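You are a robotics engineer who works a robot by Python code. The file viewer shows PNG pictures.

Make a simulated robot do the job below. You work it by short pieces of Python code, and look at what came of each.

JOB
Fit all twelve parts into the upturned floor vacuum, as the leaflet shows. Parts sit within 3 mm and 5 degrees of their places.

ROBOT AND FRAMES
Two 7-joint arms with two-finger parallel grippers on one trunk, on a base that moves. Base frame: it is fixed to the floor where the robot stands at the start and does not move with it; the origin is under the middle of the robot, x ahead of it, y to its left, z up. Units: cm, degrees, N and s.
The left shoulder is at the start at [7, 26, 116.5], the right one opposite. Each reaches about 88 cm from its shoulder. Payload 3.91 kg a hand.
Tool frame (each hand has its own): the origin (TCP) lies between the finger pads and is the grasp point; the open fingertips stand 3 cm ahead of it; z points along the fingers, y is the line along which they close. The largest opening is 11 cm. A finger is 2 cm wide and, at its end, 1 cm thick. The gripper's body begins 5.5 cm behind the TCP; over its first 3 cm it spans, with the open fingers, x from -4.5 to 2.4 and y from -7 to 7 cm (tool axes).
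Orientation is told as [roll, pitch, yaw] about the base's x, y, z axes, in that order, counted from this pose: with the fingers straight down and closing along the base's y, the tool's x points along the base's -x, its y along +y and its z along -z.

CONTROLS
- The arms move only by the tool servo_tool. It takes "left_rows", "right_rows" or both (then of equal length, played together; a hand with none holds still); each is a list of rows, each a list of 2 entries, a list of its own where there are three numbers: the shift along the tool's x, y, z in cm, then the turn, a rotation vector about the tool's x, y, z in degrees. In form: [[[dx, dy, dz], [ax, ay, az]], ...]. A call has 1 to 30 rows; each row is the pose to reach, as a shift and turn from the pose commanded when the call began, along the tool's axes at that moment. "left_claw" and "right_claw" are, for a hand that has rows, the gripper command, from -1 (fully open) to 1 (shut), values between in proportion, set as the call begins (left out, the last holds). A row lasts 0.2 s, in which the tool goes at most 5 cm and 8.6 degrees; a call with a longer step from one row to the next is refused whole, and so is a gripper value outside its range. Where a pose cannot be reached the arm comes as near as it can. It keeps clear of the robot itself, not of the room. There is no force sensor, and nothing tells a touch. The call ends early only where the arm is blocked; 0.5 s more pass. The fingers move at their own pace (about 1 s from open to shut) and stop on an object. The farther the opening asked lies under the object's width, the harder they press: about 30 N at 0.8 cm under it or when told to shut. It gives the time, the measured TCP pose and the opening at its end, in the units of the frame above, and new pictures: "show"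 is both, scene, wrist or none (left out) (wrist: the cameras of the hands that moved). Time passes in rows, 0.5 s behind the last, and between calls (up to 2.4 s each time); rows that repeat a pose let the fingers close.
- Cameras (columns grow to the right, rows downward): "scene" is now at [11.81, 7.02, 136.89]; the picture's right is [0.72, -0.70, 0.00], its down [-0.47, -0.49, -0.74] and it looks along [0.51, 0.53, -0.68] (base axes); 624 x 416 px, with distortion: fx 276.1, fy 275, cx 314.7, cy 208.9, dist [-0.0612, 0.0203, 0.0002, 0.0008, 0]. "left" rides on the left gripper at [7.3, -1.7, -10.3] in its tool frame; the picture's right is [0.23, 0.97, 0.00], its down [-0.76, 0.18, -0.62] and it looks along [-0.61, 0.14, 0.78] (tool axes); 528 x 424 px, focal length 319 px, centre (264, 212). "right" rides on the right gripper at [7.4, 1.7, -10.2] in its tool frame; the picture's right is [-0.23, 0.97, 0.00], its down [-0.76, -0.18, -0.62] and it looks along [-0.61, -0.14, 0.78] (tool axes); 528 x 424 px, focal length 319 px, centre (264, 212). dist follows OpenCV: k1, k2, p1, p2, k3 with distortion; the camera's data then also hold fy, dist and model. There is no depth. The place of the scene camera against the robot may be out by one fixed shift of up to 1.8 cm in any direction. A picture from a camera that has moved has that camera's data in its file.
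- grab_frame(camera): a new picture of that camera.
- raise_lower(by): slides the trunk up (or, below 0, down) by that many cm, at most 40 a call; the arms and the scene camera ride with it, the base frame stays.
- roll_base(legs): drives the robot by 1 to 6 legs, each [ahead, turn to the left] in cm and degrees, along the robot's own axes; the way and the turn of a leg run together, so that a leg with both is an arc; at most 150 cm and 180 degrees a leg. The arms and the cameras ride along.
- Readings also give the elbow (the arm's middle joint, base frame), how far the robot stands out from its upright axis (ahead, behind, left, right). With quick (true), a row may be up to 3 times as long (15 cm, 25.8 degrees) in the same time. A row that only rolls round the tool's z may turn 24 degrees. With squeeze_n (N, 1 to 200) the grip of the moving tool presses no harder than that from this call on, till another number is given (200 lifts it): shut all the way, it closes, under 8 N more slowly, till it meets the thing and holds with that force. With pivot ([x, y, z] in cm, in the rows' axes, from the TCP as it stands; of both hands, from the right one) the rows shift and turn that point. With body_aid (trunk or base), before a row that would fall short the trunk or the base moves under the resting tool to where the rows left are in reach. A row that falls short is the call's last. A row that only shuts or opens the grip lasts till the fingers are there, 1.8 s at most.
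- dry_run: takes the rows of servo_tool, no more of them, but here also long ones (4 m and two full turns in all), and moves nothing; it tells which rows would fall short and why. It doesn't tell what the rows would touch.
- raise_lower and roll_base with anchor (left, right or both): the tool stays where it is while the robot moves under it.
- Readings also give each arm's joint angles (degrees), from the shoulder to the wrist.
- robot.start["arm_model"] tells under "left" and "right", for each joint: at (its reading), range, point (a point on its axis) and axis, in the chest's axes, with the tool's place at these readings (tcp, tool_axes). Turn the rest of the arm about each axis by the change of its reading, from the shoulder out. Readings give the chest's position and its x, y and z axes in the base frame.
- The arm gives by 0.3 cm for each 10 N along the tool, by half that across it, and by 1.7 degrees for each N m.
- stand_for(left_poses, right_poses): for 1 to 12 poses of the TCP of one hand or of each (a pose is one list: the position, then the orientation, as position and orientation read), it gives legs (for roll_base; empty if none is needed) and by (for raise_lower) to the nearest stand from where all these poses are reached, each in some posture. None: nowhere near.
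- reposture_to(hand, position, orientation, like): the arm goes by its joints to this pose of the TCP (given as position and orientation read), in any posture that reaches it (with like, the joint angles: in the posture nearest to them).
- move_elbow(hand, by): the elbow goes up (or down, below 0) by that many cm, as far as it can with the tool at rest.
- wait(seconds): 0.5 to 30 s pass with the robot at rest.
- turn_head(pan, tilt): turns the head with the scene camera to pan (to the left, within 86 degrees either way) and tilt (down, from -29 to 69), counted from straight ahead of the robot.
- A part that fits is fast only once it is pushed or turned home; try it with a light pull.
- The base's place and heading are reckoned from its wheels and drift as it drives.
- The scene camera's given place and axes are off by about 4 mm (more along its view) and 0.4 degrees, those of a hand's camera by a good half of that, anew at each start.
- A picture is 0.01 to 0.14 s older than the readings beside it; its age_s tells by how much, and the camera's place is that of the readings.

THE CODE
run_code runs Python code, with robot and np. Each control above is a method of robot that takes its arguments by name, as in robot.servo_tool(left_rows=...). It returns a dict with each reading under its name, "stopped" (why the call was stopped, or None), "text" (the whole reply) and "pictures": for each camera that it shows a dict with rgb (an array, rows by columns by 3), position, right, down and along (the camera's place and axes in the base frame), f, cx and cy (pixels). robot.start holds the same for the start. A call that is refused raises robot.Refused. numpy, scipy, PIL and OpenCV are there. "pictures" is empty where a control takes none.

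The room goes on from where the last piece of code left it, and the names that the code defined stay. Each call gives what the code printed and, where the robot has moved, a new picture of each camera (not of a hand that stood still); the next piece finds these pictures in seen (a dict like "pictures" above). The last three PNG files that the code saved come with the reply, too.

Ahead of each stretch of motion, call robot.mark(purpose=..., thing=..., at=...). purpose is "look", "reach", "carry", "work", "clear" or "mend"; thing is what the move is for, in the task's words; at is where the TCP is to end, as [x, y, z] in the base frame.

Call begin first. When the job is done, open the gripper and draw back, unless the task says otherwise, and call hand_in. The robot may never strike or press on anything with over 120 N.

Request:
begin()

```text
The code runs in /workdir/runs/start0.
time_s: 0.0
left_position: [41.55, 47.75, 113.71]
left_orientation: [0.0, 0.0, 0.1]
left_grip_width: 11.02
left_joint angles: [-15.1, 134.5, 19.2, 108.4, -72.4, 39.5, 128.5]
left_elbow: [16.97, 52.28, 141.96]
right_position: [45.72, 1.03, 106.65]
right_orientation: [0.0, 0.0, -0.1]
right_grip_width: 11.03
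right_joint angles: [120.2, -0.5, -98.2, 96.2, -78.0, 29.1, -172.4]
right_elbow: [39.78, -22.49, 135.28]
trunk travel left (down, up): [-67.5, 26.5]
robot x, y, heading: [0.04, 0.09, -0.3]
stands out: [50.3, 28.4, 60.6, 32.3]
chest position: [-0.0, 0.06, 116.59]
chest axes: [[1.0, 0.0, -0.0002], [0.0, 1.0, -0.0002], [0.0002, 0.0002, 1.0]]
head pan, tilt: [45.9, 42.6]
at 0 s; pictures: scene, right, left
```

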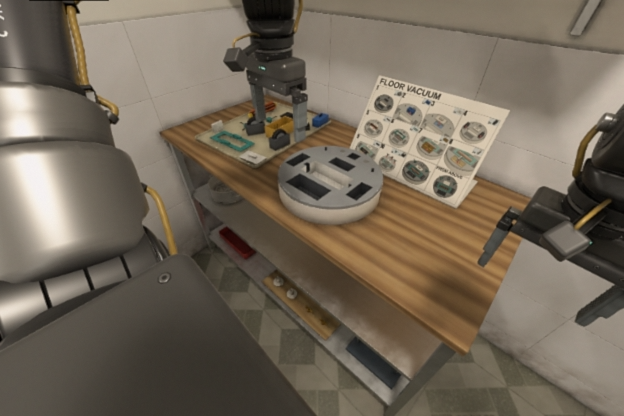

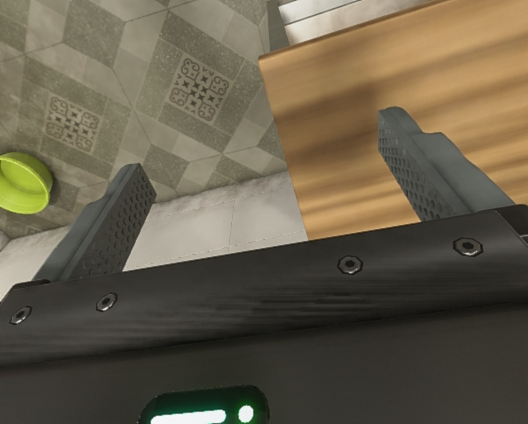

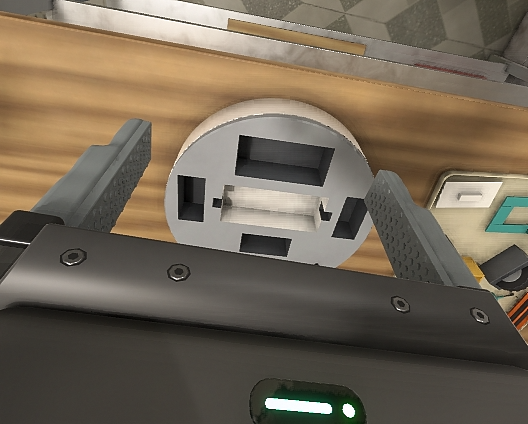

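```python
import json, cv2, os
from PIL import Image
s=robot.start
for k,v in s.items():
    if k not in('pictures','text'): print(k,v)
for c,p in s['pictures'].items():
    print(c,{k:v for k,v in p.items() if k!='rgb'}, p['rgb'].shape)
def save(img,name,box=None,k=3):
    a=img['rgb'] if isinstance(img,dict) else img
    if box: a=a[box[1]:box[3],box[0]:box[2]]
    a=cv2.resize(a,None,fx=k,fy=k,interpolation=cv2.INTER_CUBIC)
    Image.fromarray(a).save(name)
save(s['pictures']['scene'],'a.png',(340,60,520,220),6)
save(s['pictures']['scene'],'b.png',(180,80,400,240),5)
print(os.getcwd())
```

```text
stopped None
time_s 0.0
left_position [41.55, 47.75, 113.71]
left_orientation [0.0, 0.0, 0.1]
left_grip_width 11.02
left_joint angles [-15.1, 134.5, 19.2, 108.4, -72.4, 39.5, 128.5]
left_elbow [16.97, 52.28, 141.96]
right_position [45.72, 1.03, 106.65]
right_orientation [0.0, 0.0, -0.1]
right_grip_width 11.03
right_joint angles [120.2, -0.5, -98.2, 96.2, -78.0, 29.1, -172.4]
right_elbow [39.78, -22.49, 135.28]
trunk travel left (down, up) [-67.5, 26.5]
robot x, y, heading [0.04, 0.09, -0.3]
stands out [50.3, 28.4, 60.6, 32.3]
chest position [-0.0, 0.06, 116.59]
chest axes [[1.0, 0.0, -0.0002], [0.0, 1.0, -0.0002], [0.0002, 0.0002, 1.0]]
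head pan, tilt [45.9, 42.6]
arm_model {'left': {'at': [-15.14, 134.54, 19.22, 108.38, -72.45, 39.5, 128.53], 'range': [[-66.0, 170.0], [-23.0, 147.0], [-147.0, 147.0], [2.0, 144.0], [-84.0, 84.0], [-115.0, 115.0], [-172.0, 172.0]], 'point': [[6.98, 18.75, 0.01], [6.98, 25.99, 0.01], [9.06, 34.08, 7.7], [16.93, 52.24, 25.58], [38.5, 43.81, 22.15], [41.57, 47.67, 16.17], [41.58, 47.67, 10.67]], 'axis': [[0.0, -1.0, -0.0002], [0.9653, 0.0001, -0.2611], [-0.1831, -0.7127, -0.6772], [0.142, 0.6624, -0.7355], [-0.4805, -0.6035, -0.6363], [-0.7823, 0.6229, -0.0001], [-0.0003, -0.0002, 1.0]], 'slides': [False, False, False, False, False, False, False], 'tcp': [41.58, 47.68, -2.83], 'tool_axes': [[-1.0, 0.0, -0.0003], [0.0, 1.0, 0.0002], [0.0003, 0.0002, -1.0]]}, 'right': {'at': [120.16, -0.49, -98.22, 96.22, -78.01, 29.05, -172.4], 'range': [[-66.0, 170.0], [-23.0, 147.0], [-147.0, 147.0], [2.0, 144.0], [-84.0, 84.0], [-115.0, 115.0], [-172.0, 172.0]], 'point': [[6.98, -18.8, 0.0], [6.98, -26.04, 0.0], [16.8, -25.94, 5.71], [39.9, -22.65, 18.62], [41.9, 0.52, 15.92], [45.63, 1.02, 9.15], [45.63, 1.02, 3.65]], 'axis': [[0.0, -1.0, -0.0002], [0.5026, 0.0002, -0.8645], [0.8645, 0.0085, 0.5026], [-0.4985, 0.1428, 0.8551], [0.8664, 0.1156, 0.4858], [-0.1324, 0.9912, 0.0003], [0.0002, 0.0003, -1.0]], 'slides': [False, False, False, False, False, False, False], 'tcp': [45.63, 1.03, -9.85], 'tool_axes': [[-1.0, -0.0002, -0.0002], [-0.0002, 1.0, 0.0003], [0.0002, 0.0003, -1.0]]}}
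scene {'position': array([ 11.81,   7.02, 136.89]), 'right': array([ 0.7178, -0.6963,  0.    ]), 'down': array([-0.471 , -0.4856, -0.7364]), 'along': array([ 0.5128,  0.5286, -0.6765]), 'f': 276.1, 'cx': 314.7, 'cy': 208.9, 'fy': 275.0, 'dist': array([-0.0612,  0.0203,  0.0002,  0.0008,  0.    ]), 'model': 'radial', 'age_s': 0.028} (416, 624, 3)
right {'position': array([ 38.4 ,   2.81, 116.72]), 'right': array([2.273e-01, 9.738e-01, 7.000e-04]), 'down': array([ 0.7615, -0.1782,  0.6232]), 'along': array([ 0.607 , -0.1412, -0.7821]), 'f': 319.1, 'cx': 264.0, 'cy': 212.0, 'age_s': 0.049} (424, 528, 3)
left {'position': array([ 34.21,  45.92, 123.93]), 'right': array([-2.277e-01,  9.737e-01, -1.000e-04]), 'down': array([0.7614, 0.1781, 0.6233]), 'along': array([ 0.607 ,  0.1419, -0.7819]), 'f': 319.1, 'cx': 264.0, 'cy': 212.0, 'age_s': 0.042} (424, 528, 3)
/workdir/runs/start0
at 0 s; pictures: a.png, b.png
```

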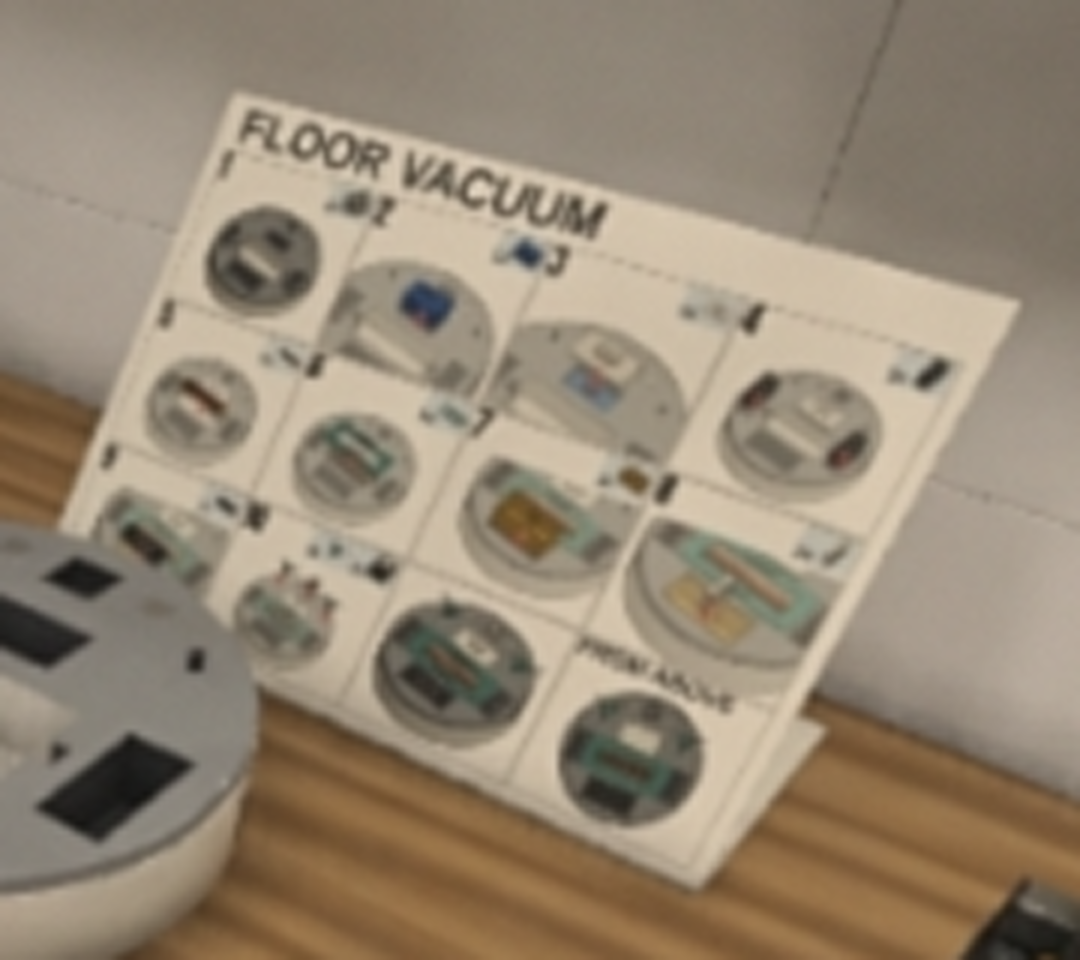

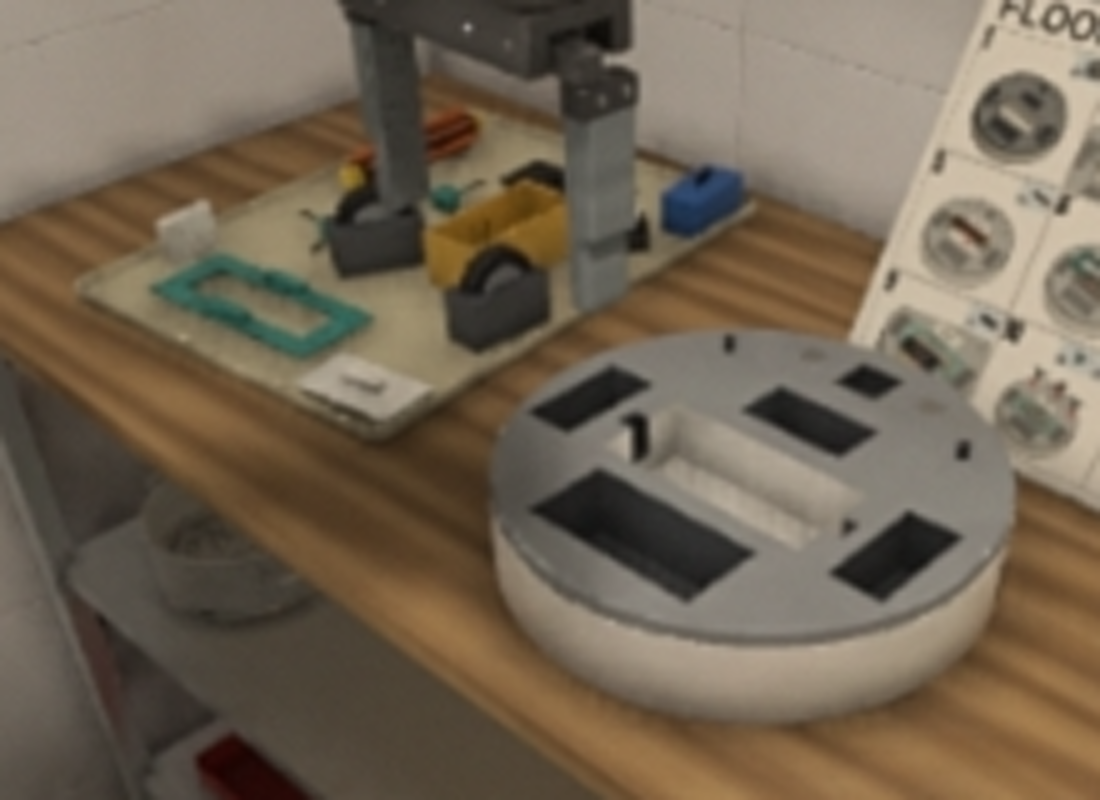

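```python
from scipy.spatial.transform import Rotation as Rot
np.set_printoptions(precision=2,suppress=True,linewidth=150)
def Kof(c): return np.array([[c['f'],0,c['cx']],[0,c.get('fy',c['f']),c['cy']],[0,0,1.]])
def Rof(c):
    M=np.array([c['right'],c['down'],c['along']],float).T
    u,_,vt=np.linalg.svd(M); return u@vt
def ray(c,uv):
    d=np.array(c.get('dist',np.zeros(5)),float)
    p=cv2.undistortPoints(np.array([[uv]],float),Kof(c),d)[0,0]
    v=Rof(c)@np.array([p[0],p[1],1.]); return np.array(c['position'],float),v/np.linalg.norm(v)
def proj(c,P):
    P=np.atleast_2d(np.array(P,float)); Q=(P-np.array(c['position']))@Rof(c)
    d=np.array(c.get('dist',np.zeros(5)),float)
    return cv2.projectPoints(Q.reshape(-1,1,3),np.zeros(3),np.zeros(3),Kof(c),d)[0].reshape(-1,2)
def onz(c,uv,z):
    o,v=ray(c,uv); return o+v*(z-o[2])/v[2]
def tri(*obs):
    A=np.zeros((3,3));b=np.zeros(3);rs=[]
    for c,uv in obs:
        o,v=ray(c,uv);M=np.eye(3)-np.outer(v,v);A+=M;b+=M@o;rs.append((o,M))
    P=np.linalg.solve(A,b); return P,[round(float(np.linalg.norm(M@(P-o))),2) for o,M in rs]
S0=s['pictures']['scene'];L0=s['pictures']['left'];R0=s['pictures']['right']
save(L0,'a.png',(150,80,400,280),4)
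save(L0,'b.png',(400,150,528,330),5)
f=lambda x,y:(180+x/5,80+y/5)
print(tri((S0,f(533,510)),(L0,(333,148))))
print(tri((S0,f(690,601)),(L0,(240,135))))
print(tri((S0,f(755,550)),(L0,(235,173))))
print(tri((S0,f(600,468)),(L0,(323,186))))
print(tri((S0,(466,351)),(R0,(259,57))))
```

```text
(array([49.81, 57.92, 89.38]), [0.17, 0.17])
(array([51.28, 46.8 , 88.4 ]), [0.29, 0.29])
(array([56.59, 47.1 , 88.68]), [0.38, 0.38])
(array([55.6 , 58.78, 88.94]), [0.25, 0.25])
(array([45.79,  0.7 , 82.45]), [0.1, 0.1])
at 0 s; pictures: a.png, b.png
```

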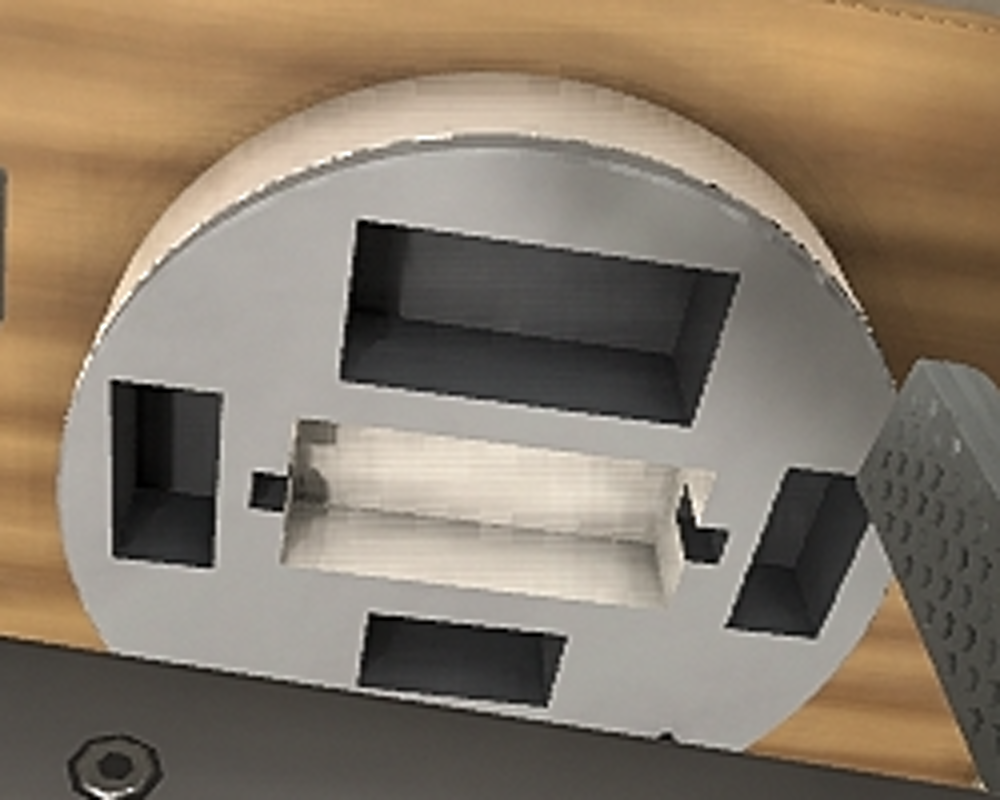

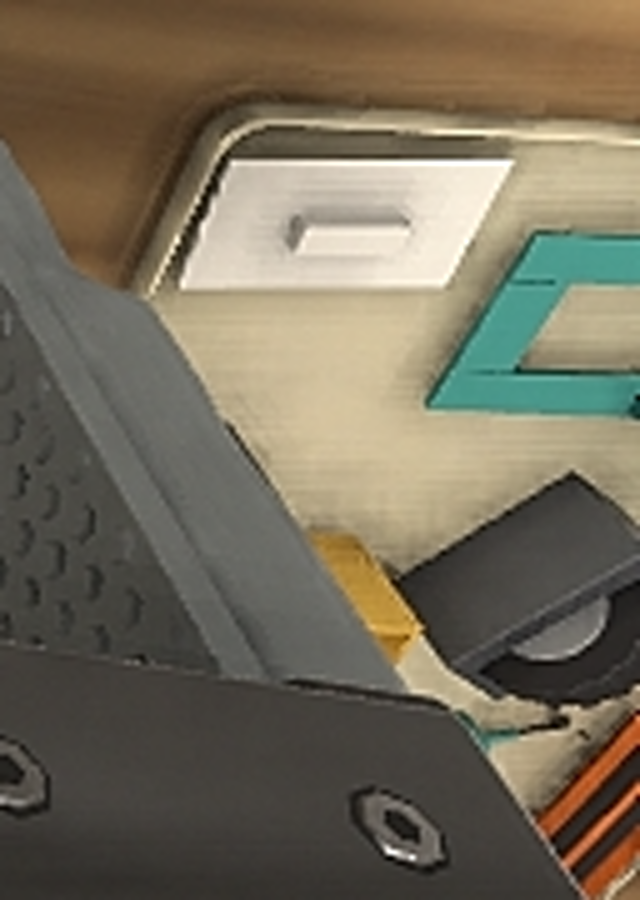

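```python
for n,uv in dict(cornerNR=(466,351),cornerNL=(160,133),farL=(262,95),farR=(530,198),trayNR=(255,168),trayNL=(196,138),trayFR=(331,121),trayFL=(270,101),leafBR=(457,207),leafBack=(478,182)).items():
    print(n,onz(S0,uv,82))
for n,uv in dict(c=(331,175),pinL=f(729,345),pinR=f(963,450),caster=f(868,380)).items(): print(n,onz(S0,uv,89))
print(onz(S0,(510,110),100),onz(S0,(379,76),100),onz(S0,(510,110),110),onz(S0,(379,76),110))
print(robot.stand_for(left_poses=[[50,105,88,0,0,0],[80,105,88,0,0,0],[60,50,92,0,0,0],[80,80,88,0,0,0]]))
```

```text
cornerNR [46.08  0.76 82.  ]
cornerNL [ 39.24 131.82  82.  ]
farL [ 97.15 136.5   82.  ]
farR [105.96   6.11  82.  ]
trayNR [53.21 79.93 82.  ]
trayNL [ 48.42 115.96  82.  ]
trayFR [100.08  87.37  82.  ]
trayFL [ 94.94 126.33  82.  ]
leafBR [84.69 20.76 82.  ]
leafBack [102.14  21.35  82.  ]
c [61.96 51.78 89.  ]
pinL [71.68 63.36 89.  ]
pinR [72.99 44.79 89.  ]
caster [75.   53.97 89.  ]
[122.65  25.42 100.  ] [118.95  77.65 100.  ] [ 92.6   20.43 110.  ] [ 89.91  58.5  110.  ]
{'stopped': None, 'text': 'legs: [[0.0, 76.0], [61.85, 0.0], [0.0, -106.0]]\nby: -10.0', 'legs': [[0.0, 76.0], [61.85, 0.0], [0.0, -106.0]], 'by': -10.0, 'pictures': {}}
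at 0 s; pictures: scene
```

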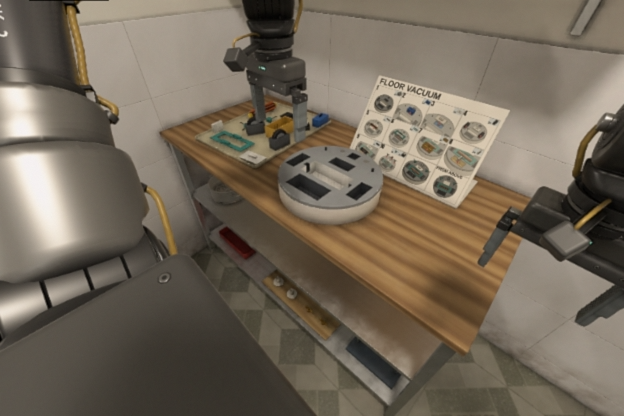

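```python
from scipy.spatial.transform import Slerp
RD=np.diag([-1.,1,-1])
def ori(r,p,y): return Rot.from_euler('xyz',[r,p,y],degrees=True).as_matrix()@RD
def eul(R): return Rot.from_matrix(R@RD).as_euler('xyz',degrees=True)
CAM={'left':dict(p=np.array([7.3,-1.7,-10.3])),'right':dict(p=np.array([7.4,1.7,-10.2]))}
ST={}; CMD={}; PICS={}
def upd(r):
    for k,v in r.items():
        if k not in('pictures','text'): ST[k]=v
def meas(h): return np.array(ST[h+'_position'],float),ori(*ST[h+'_orientation'])
def sync(h=None):
    for x in ([h] if h else ['left','right']): CMD[x]=meas(x)
upd(s);sync()
def path(h,wps,v=4.0,w=7.5,start=None,ease=True):
    P=[(start or CMD[h])[0]]+[np.array(p,float) for p,R in wps]; Rs=[(start or CMD[h])[1]]+[R for p,R in wps]
    cost=[max(np.linalg.norm(P[i+1]-P[i])/v,np.degrees(Rot.from_matrix(Rs[i].T@Rs[i+1]).magnitude())/w,1e-4) for i in range(len(wps))]
    T=np.r_[0,np.cumsum(cost)]; tot=T[-1]
    if ease and tot>2:
        n=int(np.ceil(tot+1.0)); st=np.ones(n); st[0]=.6; st[-1]=.4
    else:
        n=max(1,int(np.ceil(tot))); st=np.ones(n)
    ts=np.minimum(np.cumsum(st)/st.sum()*tot,tot)
    sl=Slerp(T,Rot.from_matrix(Rs)); P=np.array(P)
    return [(np.array([np.interp(t,T,P[:,k]) for k in range(3)]),sl([t]).as_matrix()[0]) for t in ts]
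def torows(h,poses):
    p0,R0=CMD[h]
    return [[[round(float(x),4) for x in R0.T@(p-p0)],[round(float(x),4) for x in np.degrees(Rot.from_matrix(R0.T@R).as_rotvec())]] for p,R in poses]
def play(h,poses,claw=None,show='none',quiet=False,**kw):
    r=None
    for i in range(0,len(poses),30):
        ch=poses[i:i+30]; a={h+'_rows':torows(h,ch)}
        if claw is not None and i==0: a[h+'_claw']=float(claw)
        if show!='none' and i+30>=len(poses): a['show']=show
        r=robot.servo_tool(**a,**kw); upd(r); CMD[h]=ch[-1]
        if r['stopped']:
            print('STOPPED',r['text']); sync(h); return r
    if not quiet:
        p,R=meas(h); print(h,'t',ST['time_s'],'at',p,np.array(ST[h+'_orientation']),'err',p-CMD[h][0],'%.1f'%np.degrees(Rot.from_matrix(R.T@CMD[h][1]).magnitude()),'w',ST[h+'_grip_width'])
    return r
def move(h,wps,claw=None,v=4.0,w=7.5,show='none',hold=0,**kw):
    ps=path(h,wps,v,w); ps+= [ps[-1]]*hold
    return play(h,ps,claw,show,**kw)
def dry(h,wps):
    r=robot.dry_run(**{h+'_rows':torows(h,[(np.array(p,float),R) for p,R in wps])}); print(r['text']); return r
def grab(c,name=None):
    r=robot.grab_frame(camera=c); p=r['pictures'][c]
    if name: PICS[name]=p
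    return p
def claw(wd): return float(np.clip(1-2*wd/11.0,-1,1))
wp=[([72,42,107],ori(0,-44,-4))]
dry('left',wp)
dry('left',[([80,42,101],ori(0,-44,-4))])
```

```text
every row is in reach
left hand would fall short: row 1 (row 1: joint 1, 2 at its end (1 is at the shoulder); short by 1.2 cm and 1.0 degrees; another posture of the arm reaches the last pose; with body_aid the robot looks for a place from which the rows are in reach)
at 0 s; pictures: scene
```

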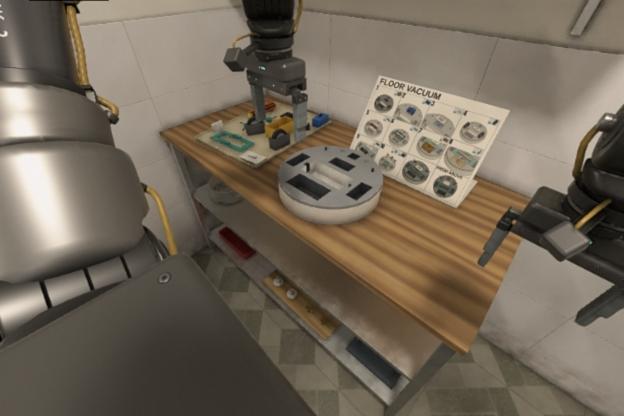

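```python
robot.mark(purpose='look',thing='leaflet',at=[74,42,106])
move('left',[([74,42,106],ori(0,-42,-4))])
p=grab('left','leaf1'); save(p,'a.png',(0,0,528,300),3)
```

```text
left t 2.5 at [ 73.94  41.71 105.89] [  0.2 -42.1  -4.2] err [-0.06 -0.29 -0.11] 0.2 w 11.02
at 2 s; pictures: scene, left, a.png
```

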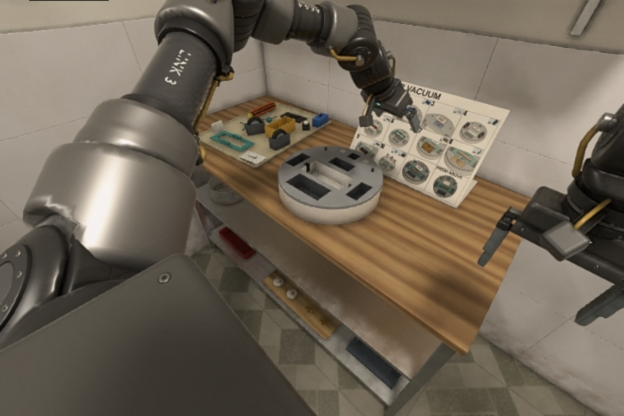

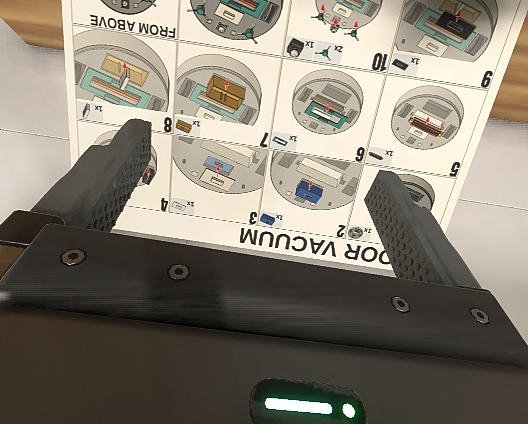

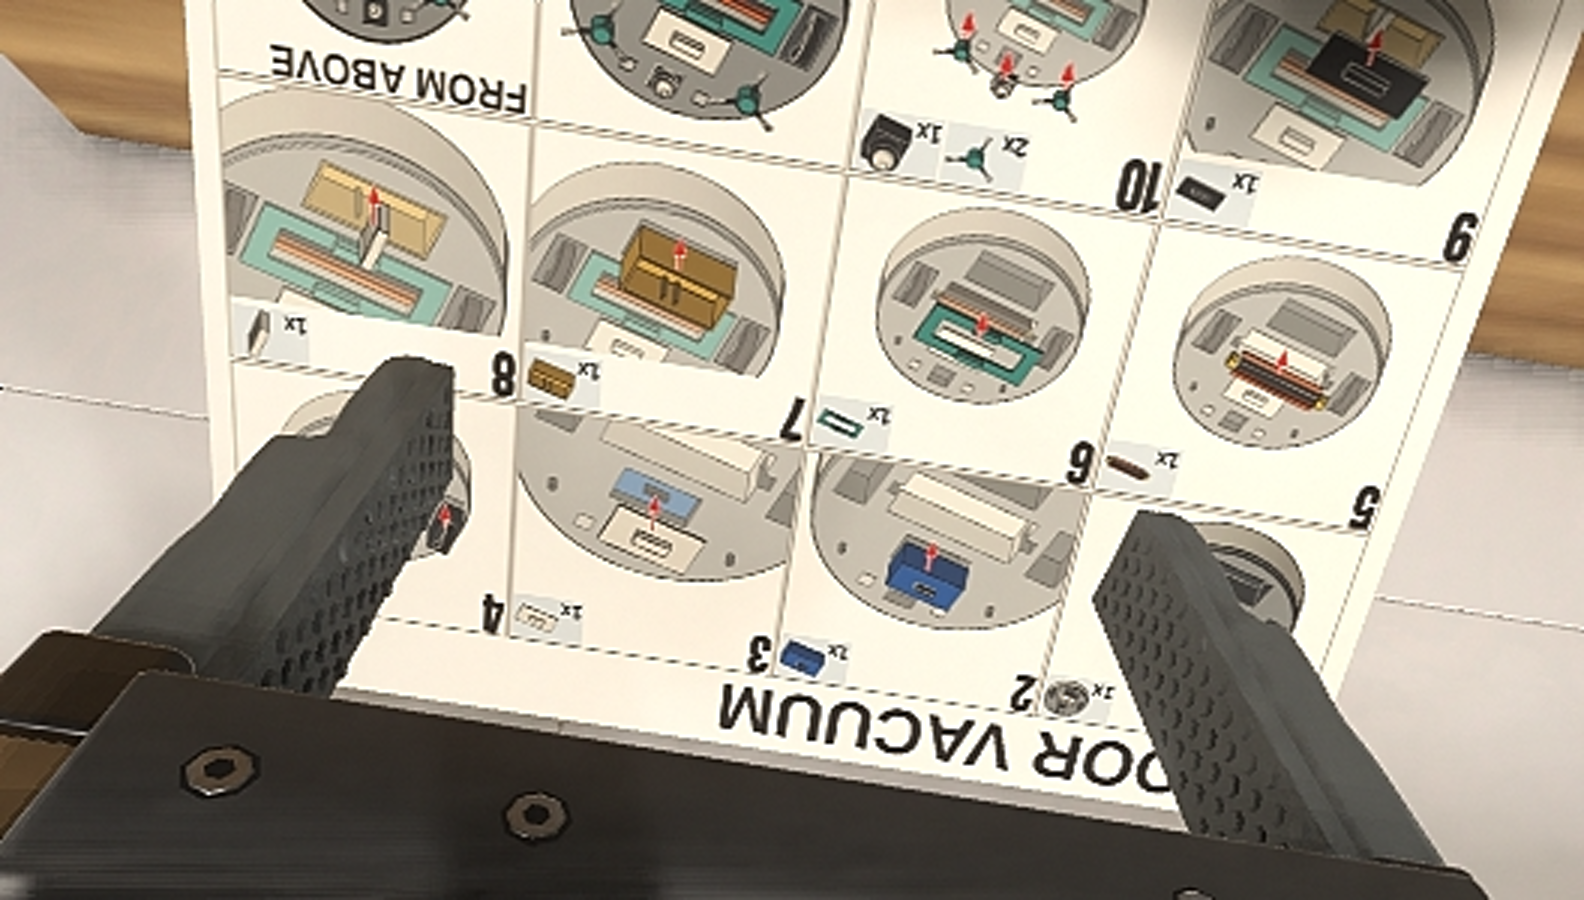

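```python
def avg(c,n=4,name=None):
    ps=[grab(c) for i in range(n)]; p=dict(ps[-1]); p['rgb']=np.clip(np.mean([q['rgb'].astype(float) for q in ps],0)+.5,0,255).astype(np.uint8)
    if name: PICS[name]=p
    return p
def savr(img,name,box,k):
    a=img['rgb'][box[1]:box[3],box[0]:box[2]][::-1,::-1]
    Image.fromarray(np.ascontiguousarray(a)).resize((int(a.shape[1]*k),int(a.shape[0]*k)),Image.LANCZOS).save(name)
p=avg('left',4,'leaf1')
savr(p,'a.png',(270,0,510,240),6); savr(p,'b.png',(60,0,300,240),6)
q=avg('scene',6,'sc1'); save(q,'c.png',(190,90,340,175),9)
```

```text
at 2 s; pictures: a.png, b.png, c.png
```

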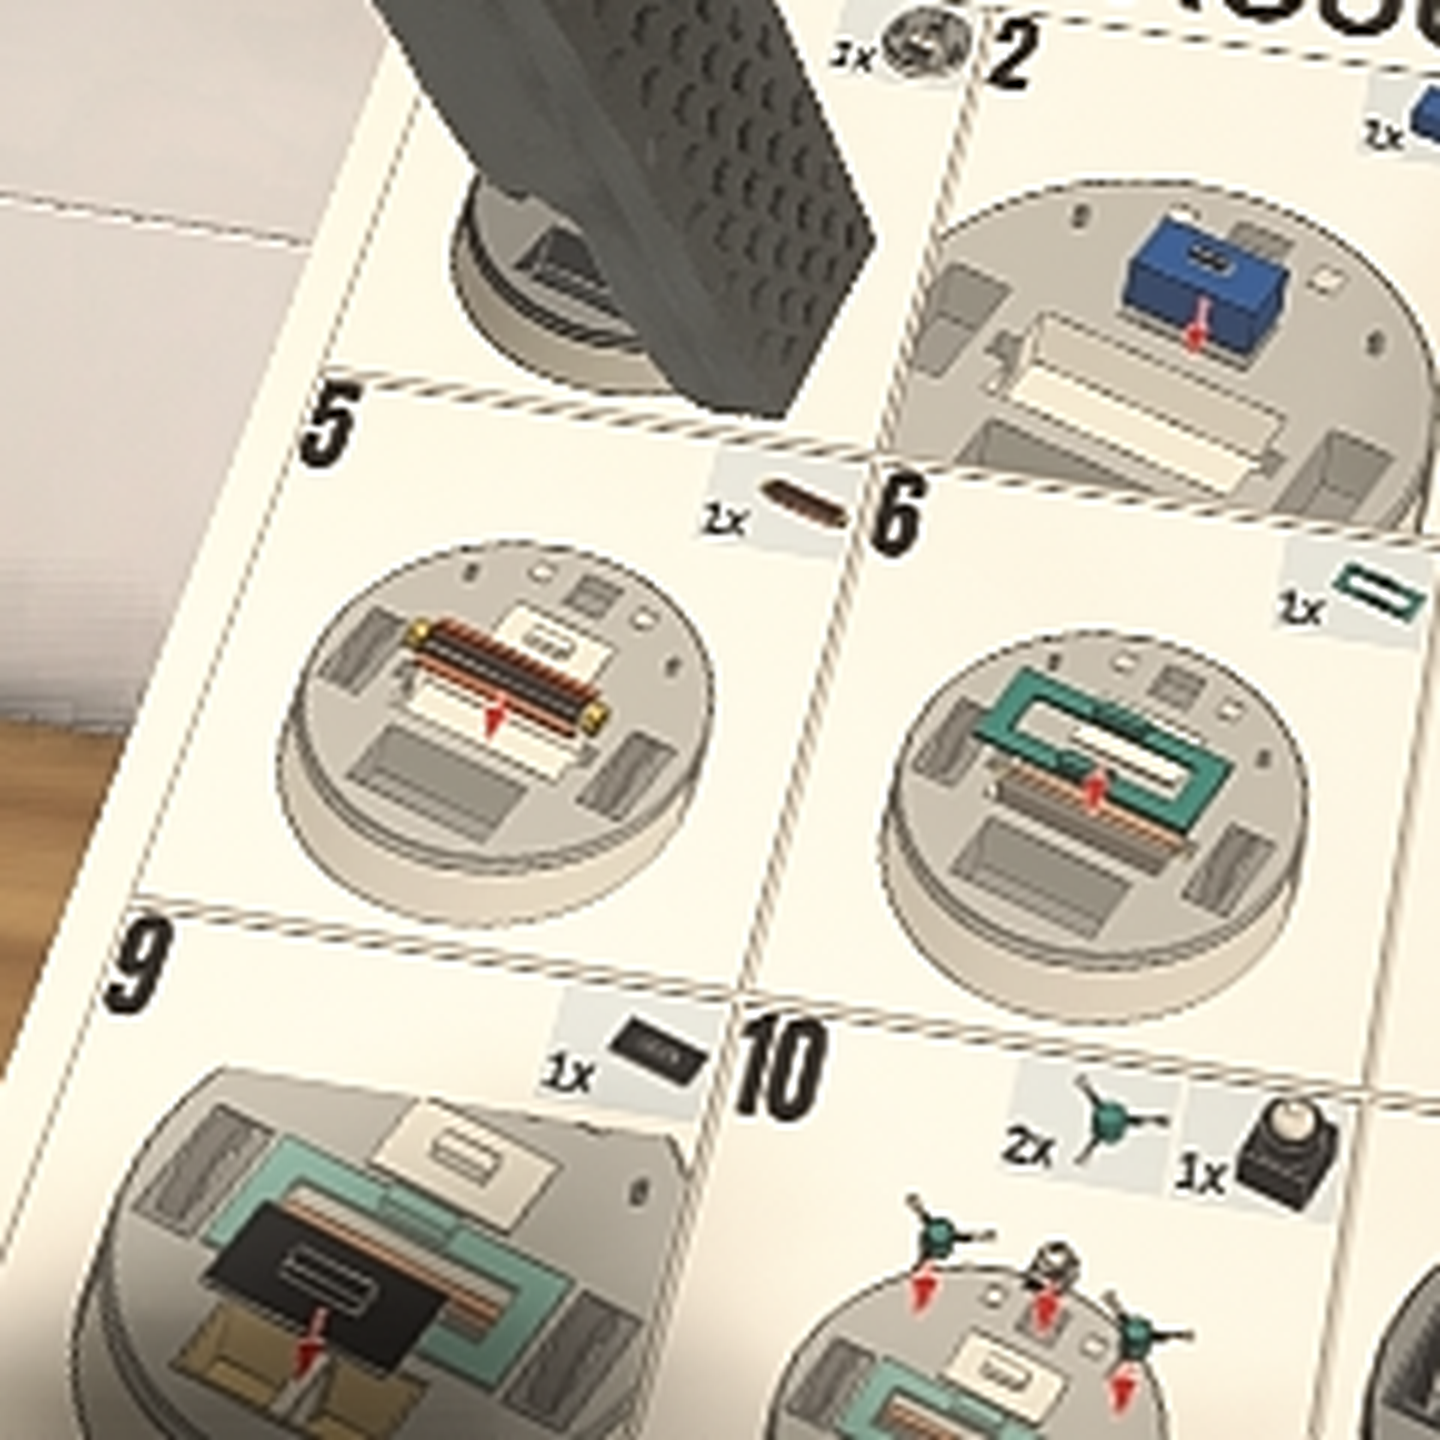

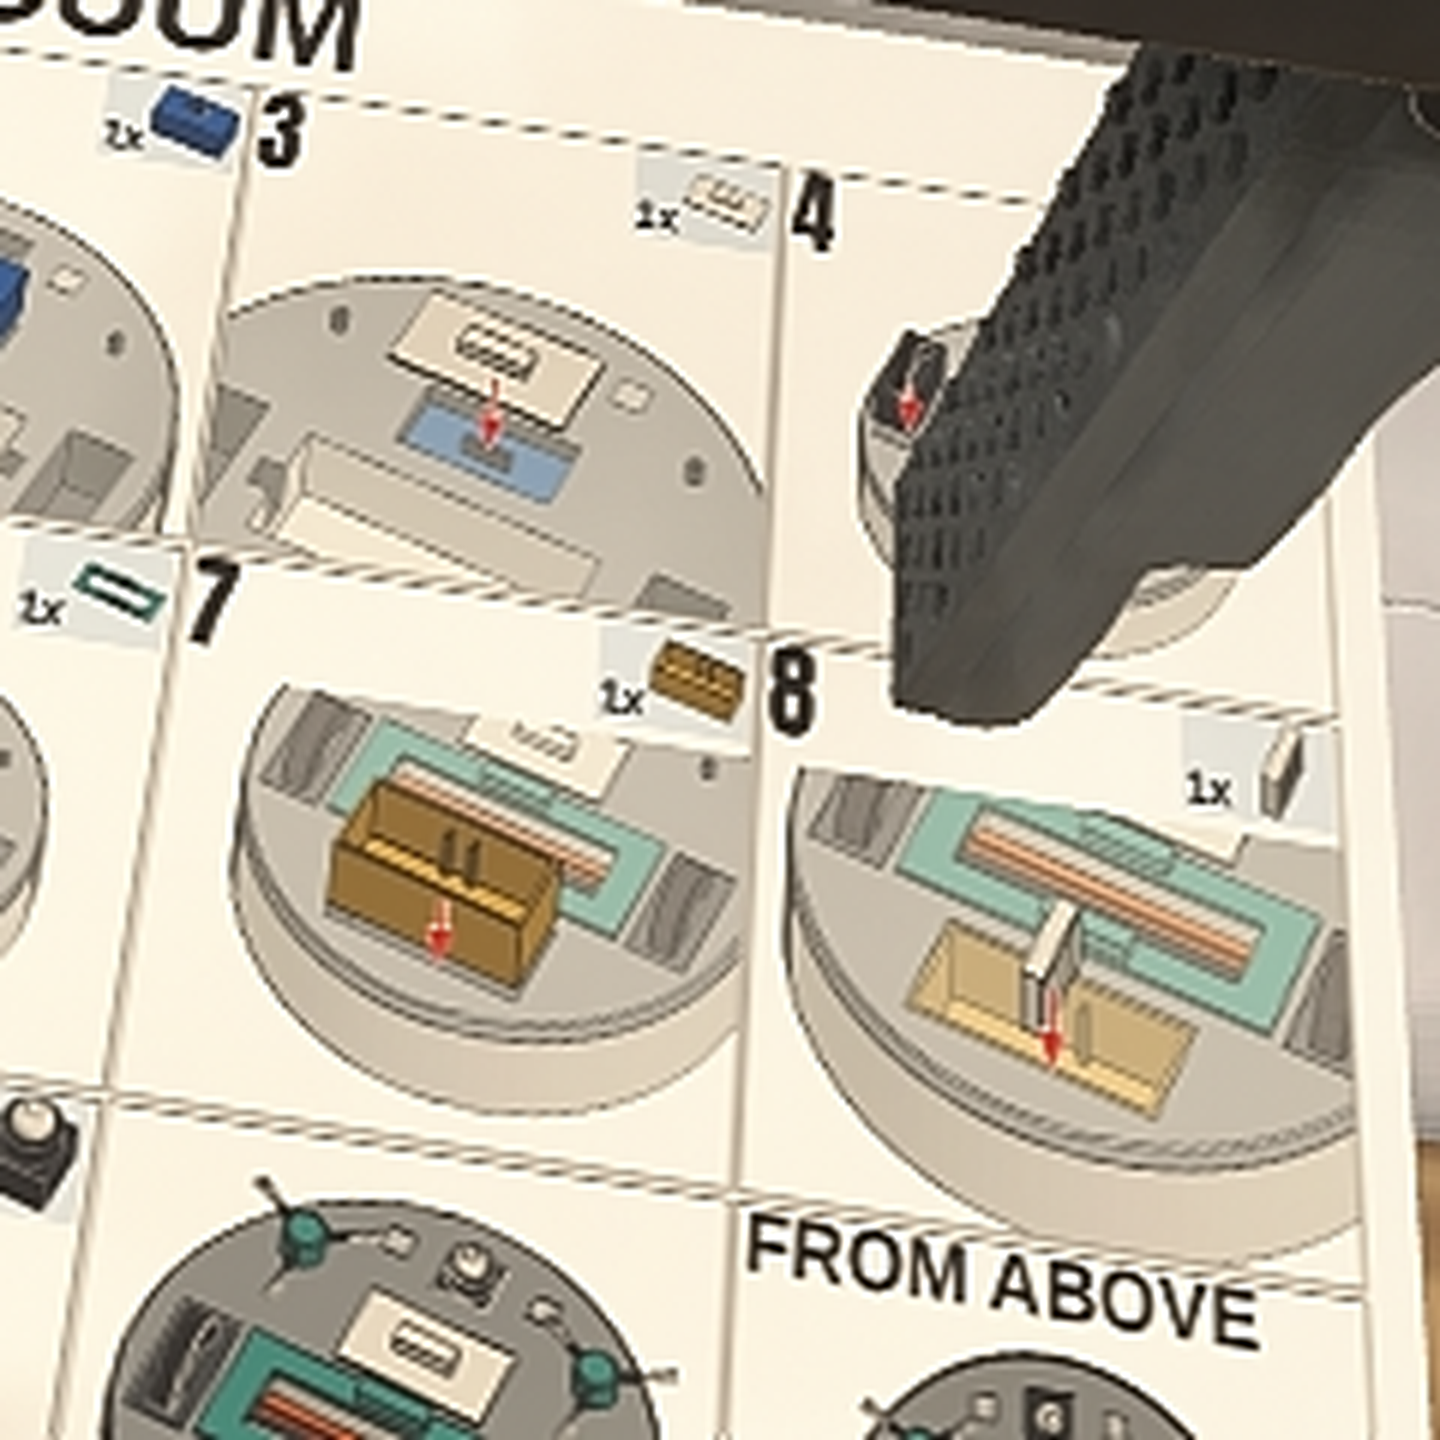

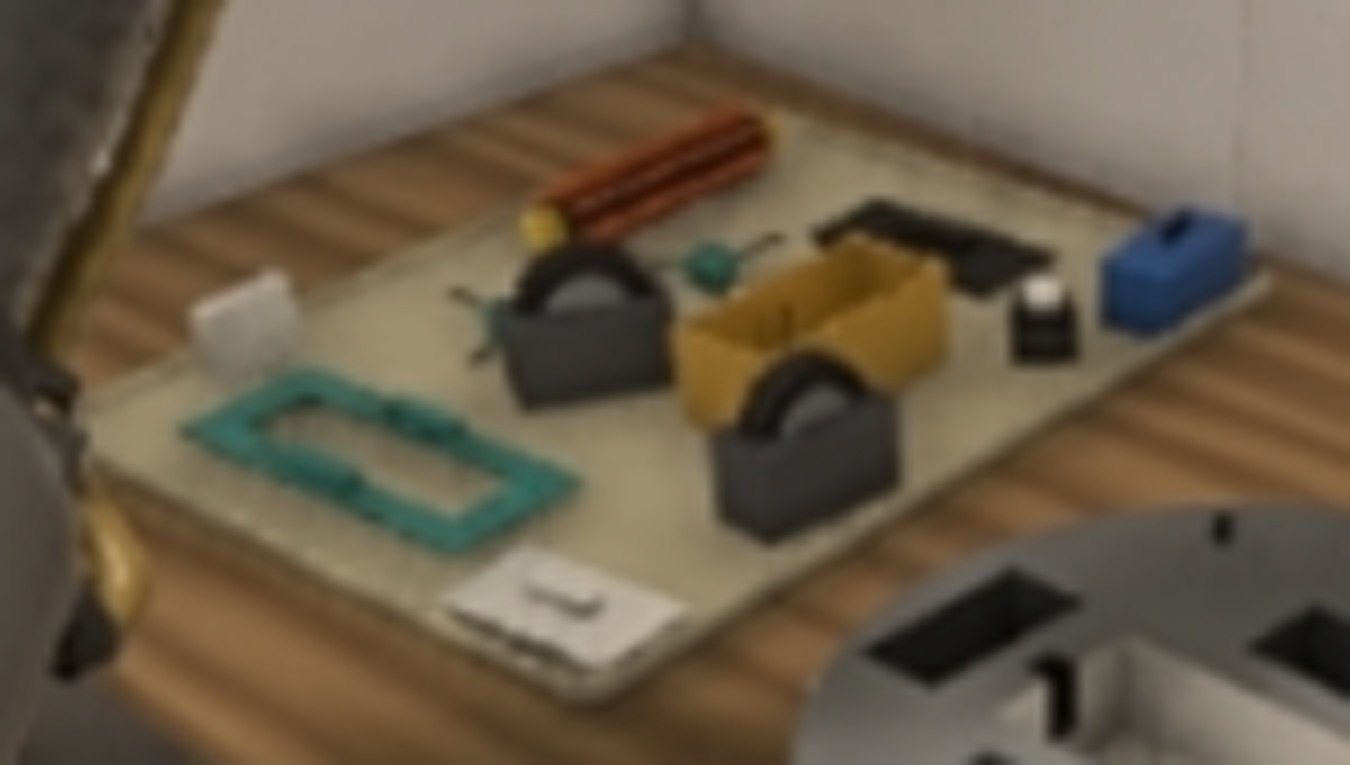

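```python
g=lambda x,y:(340+x/6,60+y/6)
LF=PICS['leaf1']
# grid crossings
print(tri((S0,g(575,632)),(LF,(533/3,122/3))))
print(tri((S0,g(655,505)),(LF,(518/3,403/3))))
print(tri((S0,g(320,348)),(LF,(1093/3,490/3))))
for P,pi in [([78,37,99],-27),([79,38,97],-27),([77,36,100],-25),([80,36,98],-30)]:
    dry('left',[(P,ori(0,pi,-8))])
print(ST['left_joint angles'],ST['left_elbow'],ST['chest position'])
```

```text
(array([89.23, 32.43, 89.16]), [0.05, 0.05])
(array([94.13, 32.3 , 95.69]), [0.73, 0.73])
(array([97.2 , 54.71, 94.77]), [0.22, 0.22])
left hand would fall short: row 1 (row 1: joint 1, 2 at its end (1 is at the shoulder); short by 4.3 cm and 7.0 degrees; another posture of the arm reaches the last pose; with body_aid the robot looks for a place from which the rows are in reach)
left hand would fall short: row 1 (row 1: joint 1, 2 at its end (1 is at the shoulder); short by 5.7 cm and 8.0 degrees; another posture of the arm reaches the last pose; with body_aid the robot looks for a place from which the rows are in reach)
left hand would fall short: row 1 (row 1: joint 1, 2 at its end (1 is at the shoulder); short by 4.1 cm and 8.0 degrees; another posture of the arm reaches the last pose; with body_aid the robot looks for a place from which the rows are in reach)
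left hand would fall short: row 1 (row 1: joint 1, 2 at its end (1 is at the shoulder); short by 6.1 cm and 6.0 degrees; another posture of the arm reaches the last pose; with body_aid the robot looks for a place from which the rows are in reach)
[-55.3, 142.2, 35.7, 78.2, -29.3, 6.2, 132.9] [33.8, 47.85, 132.14] [-0.01, 0.04, 116.59]
at 2 s; pictures: scene
```

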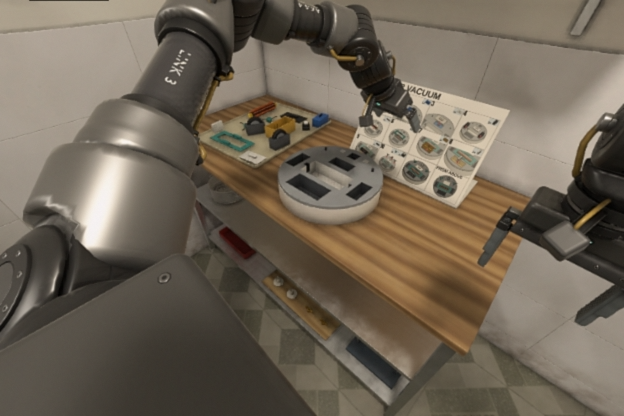

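```python
from scipy.optimize import least_squares
AM=s['arm_model']
def rod(a,t):
    K=np.array([[0,-a[2],a[1]],[a[2],0,-a[0]],[-a[1],a[0],0]]); return np.eye(3)+np.sin(t)*K+(1-np.cos(t))*K@K
_M={h:(np.array(AM[h]['at']),np.array(AM[h]['point']),np.array([np.array(a)/np.linalg.norm(a) for a in AM[h]['axis']]),np.array(AM[h]['tcp']),np.array(AM[h]['tool_axes']).T,np.array(AM[h]['range'])) for h in AM}
def fk(h,q,full=False):
    at,pt,ax,tcp,TA,rg=_M[h]; R=np.eye(3);t=np.zeros(3);ps=[];axs=[]
    for i in range(7):
        ps.append(R@pt[i]+t);axs.append(R@ax[i])
        Ri=rod(ax[i],np.radians(q[i]-at[i])); t=t+R@(pt[i]-Ri@pt[i]); R=R@Ri
    if full: return R@tcp+t,R@TA,np.array(ps),np.array(axs)
    return R@tcp+t,R@TA
def rv(R):
    return cv2.Rodrigues(R)[0].ravel()
def ik(h,p,R,q0,it=80,mar=3):
    rg=_M[h][5];lo=rg[:,0]+mar;hi=rg[:,1]-mar;q=np.clip(np.array(q0,float),lo,hi);mid=rg.mean(1);half=(rg[:,1]-rg[:,0])/2
    for k in range(it):
        P,Q,ps,axs=fk(h,q,True); e=np.r_[p-P,20*rv(R@Q.T)]
        if np.linalg.norm(e)<0.02 and k>12: break
        J=np.r_[np.cross(axs,P-ps).T,20*axs.T]; free=np.ones(7,bool)
        for _ in range(3):
            Jf=J*free; Ji=Jf.T@np.linalg.inv(Jf@Jf.T+1.0*np.eye(6))
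            dq=np.degrees(Ji@e); 
            if k<12: dq+=(np.eye(7)-Ji@Jf)@(-12*((q-mid)/half)**5*free)
            bad=((q<=lo)&(dq<0))|((q>=hi)&(dq>0))
            if not (bad&free).any(): break
            free&=~bad
        dq*=min(1,20/max(1e-9,np.abs(dq).max())); q=np.clip(q+dq,lo,hi)
    P,Q=fk(h,q); return q,np.linalg.norm(np.r_[p-P,20*rv(R@Q.T)])
P,Q=fk('left',ST['left_joint angles']);print(P+ST['chest position'],eul(Q))
def Rz(a): return rod(np.array([0,0,1.]),np.radians(a))
def tochest(p,R,bx,by,hd,cz): return Rz(-hd)@(np.array(p,float)-[bx,by,cz]),Rz(-hd)@R
# reach map for the left arm, fingers down, tcp z relative to the chest
import time
seedL=[80,40,-60,80,0,0,0]
for dz in(-35,-25,-15):
  print('dz',dz)
  for x in range(80,15,-10):
    row=''
    for y in range(90,-31,-10):
        best=None
        for sd in ([80,40,-70,80,-40,20,0],[100,20,-100,80,60,20,0],[-15,134,19,108,-72,39,128]):
            q,e=ik('left',np.array([x,y,dz]),ori(0,0,0),sd,40)
            if e<0.2: best=q;break
        row+='  .  ' if best is None else ('%4d%s'%(best[6],'*' if best[1]>110 else ' '))
    print(x,row)
```

```text
[ 73.95  41.75 105.98] [  0.24 -42.01  -4.24]
dz -35
80   .    .    .    .    .    .    .    .    .    .    .    .    .  
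70   .    .    .    .    .    .   118  128   56   .    .    .    .  
60   .    .    .    88   96  117  131  141  146  143   .    .    .  
50   .    .    63   92  114  134  150  163  169   .   166   .    .  
40   .    65   76  101  123  145  167   .    .    .    .    .    .  
30   .    52   84  105  127  155   .    .    .    .    .    .    .  
20   63   68   86  101  123   .    .    .    .    .    .    .    .  
dz -25
80   .    .    .    .    .    .    .    .    .    .    .    .    .  
70   .    .    .    .    .    .   114  124   .    .    .    .    .  
60   .    .    .    83  104  123  137  148  153  152   .    .    .  
50   .    .    70   98  120  139  156  169   .    .    .    .    .  
40   .    53   83  106  129  152   .    .    .    .    .    .    .  
30   .    66   87  109  134*  .    .    .    .  -132   .    .    .  
20   63   66   85* 105*  .    .    .    .    .    .    .    .    .  
dz -15
80   .    .    .    .    .    .    .    .    .    .    .    .    .  
70   .    .    .    .    .    .    .    .    .    .    .    .    .  
60   .    .    .    .   104  123  138  148  154  152   .    .    .  
50   .    .    97*  99  120  139  156  169   .    .    .    .    .  
40   .    83*  94* 113* 132* 152   .    .    .    .    .    .    .  
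30   84*  66*  89* 109* 134*  .    .    .    .  -131 -130   .    .  
20   55*  65*  85* 106*  .    .    .    .    .  -115   .    .    .
at 2 s; pictures: none, as the robot has not moved
```

```python
print(tri((S0,(190+440/9,90+603/9)),(L0,(503,182))))
print(tri((S0,(190+455/9,90+553/9)),(L0,(400+535/5,150+232/5))))
print(tri((S0,(190+580/9,90+483/9)),(L0,(400+428/5,150+406/5))))
robot.mark(purpose='look',thing='floor beside the table',at=[74,42,106])
r=robot.turn_head(pan=10,tilt=69);upd(r);p=r['pictures']['scene'];PICS['floor']=p
print({k:v for k,v in p.items() if k!='rgb'}); print(ST['stands out'])
save(p,'a.png',None,2)
```

```text
(array([51.01, 85.66, 84.95]), [0.16, 0.16])
(array([52.58, 86.74, 86.09]), [0.12, 0.12])
(array([59.49, 88.31, 85.86]), [0.02, 0.02])
{'position': array([ 11.22,   1.13, 133.15]), 'right': array([ 0.18, -0.98,  0.  ]), 'down': array([-0.92, -0.16, -0.36]), 'along': array([ 0.36,  0.06, -0.93]), 'f': 276.1, 'cx': 314.7, 'cy': 208.9, 'fy': 275.0, 'dist': array([-0.06,  0.02,  0.  ,  0.  ,  0.  ]), 'model': 'radial', 'age_s': 0.042}
[77.2, 28.4, 55.9, 32.3]
at 4 s; pictures: scene, a.png
```

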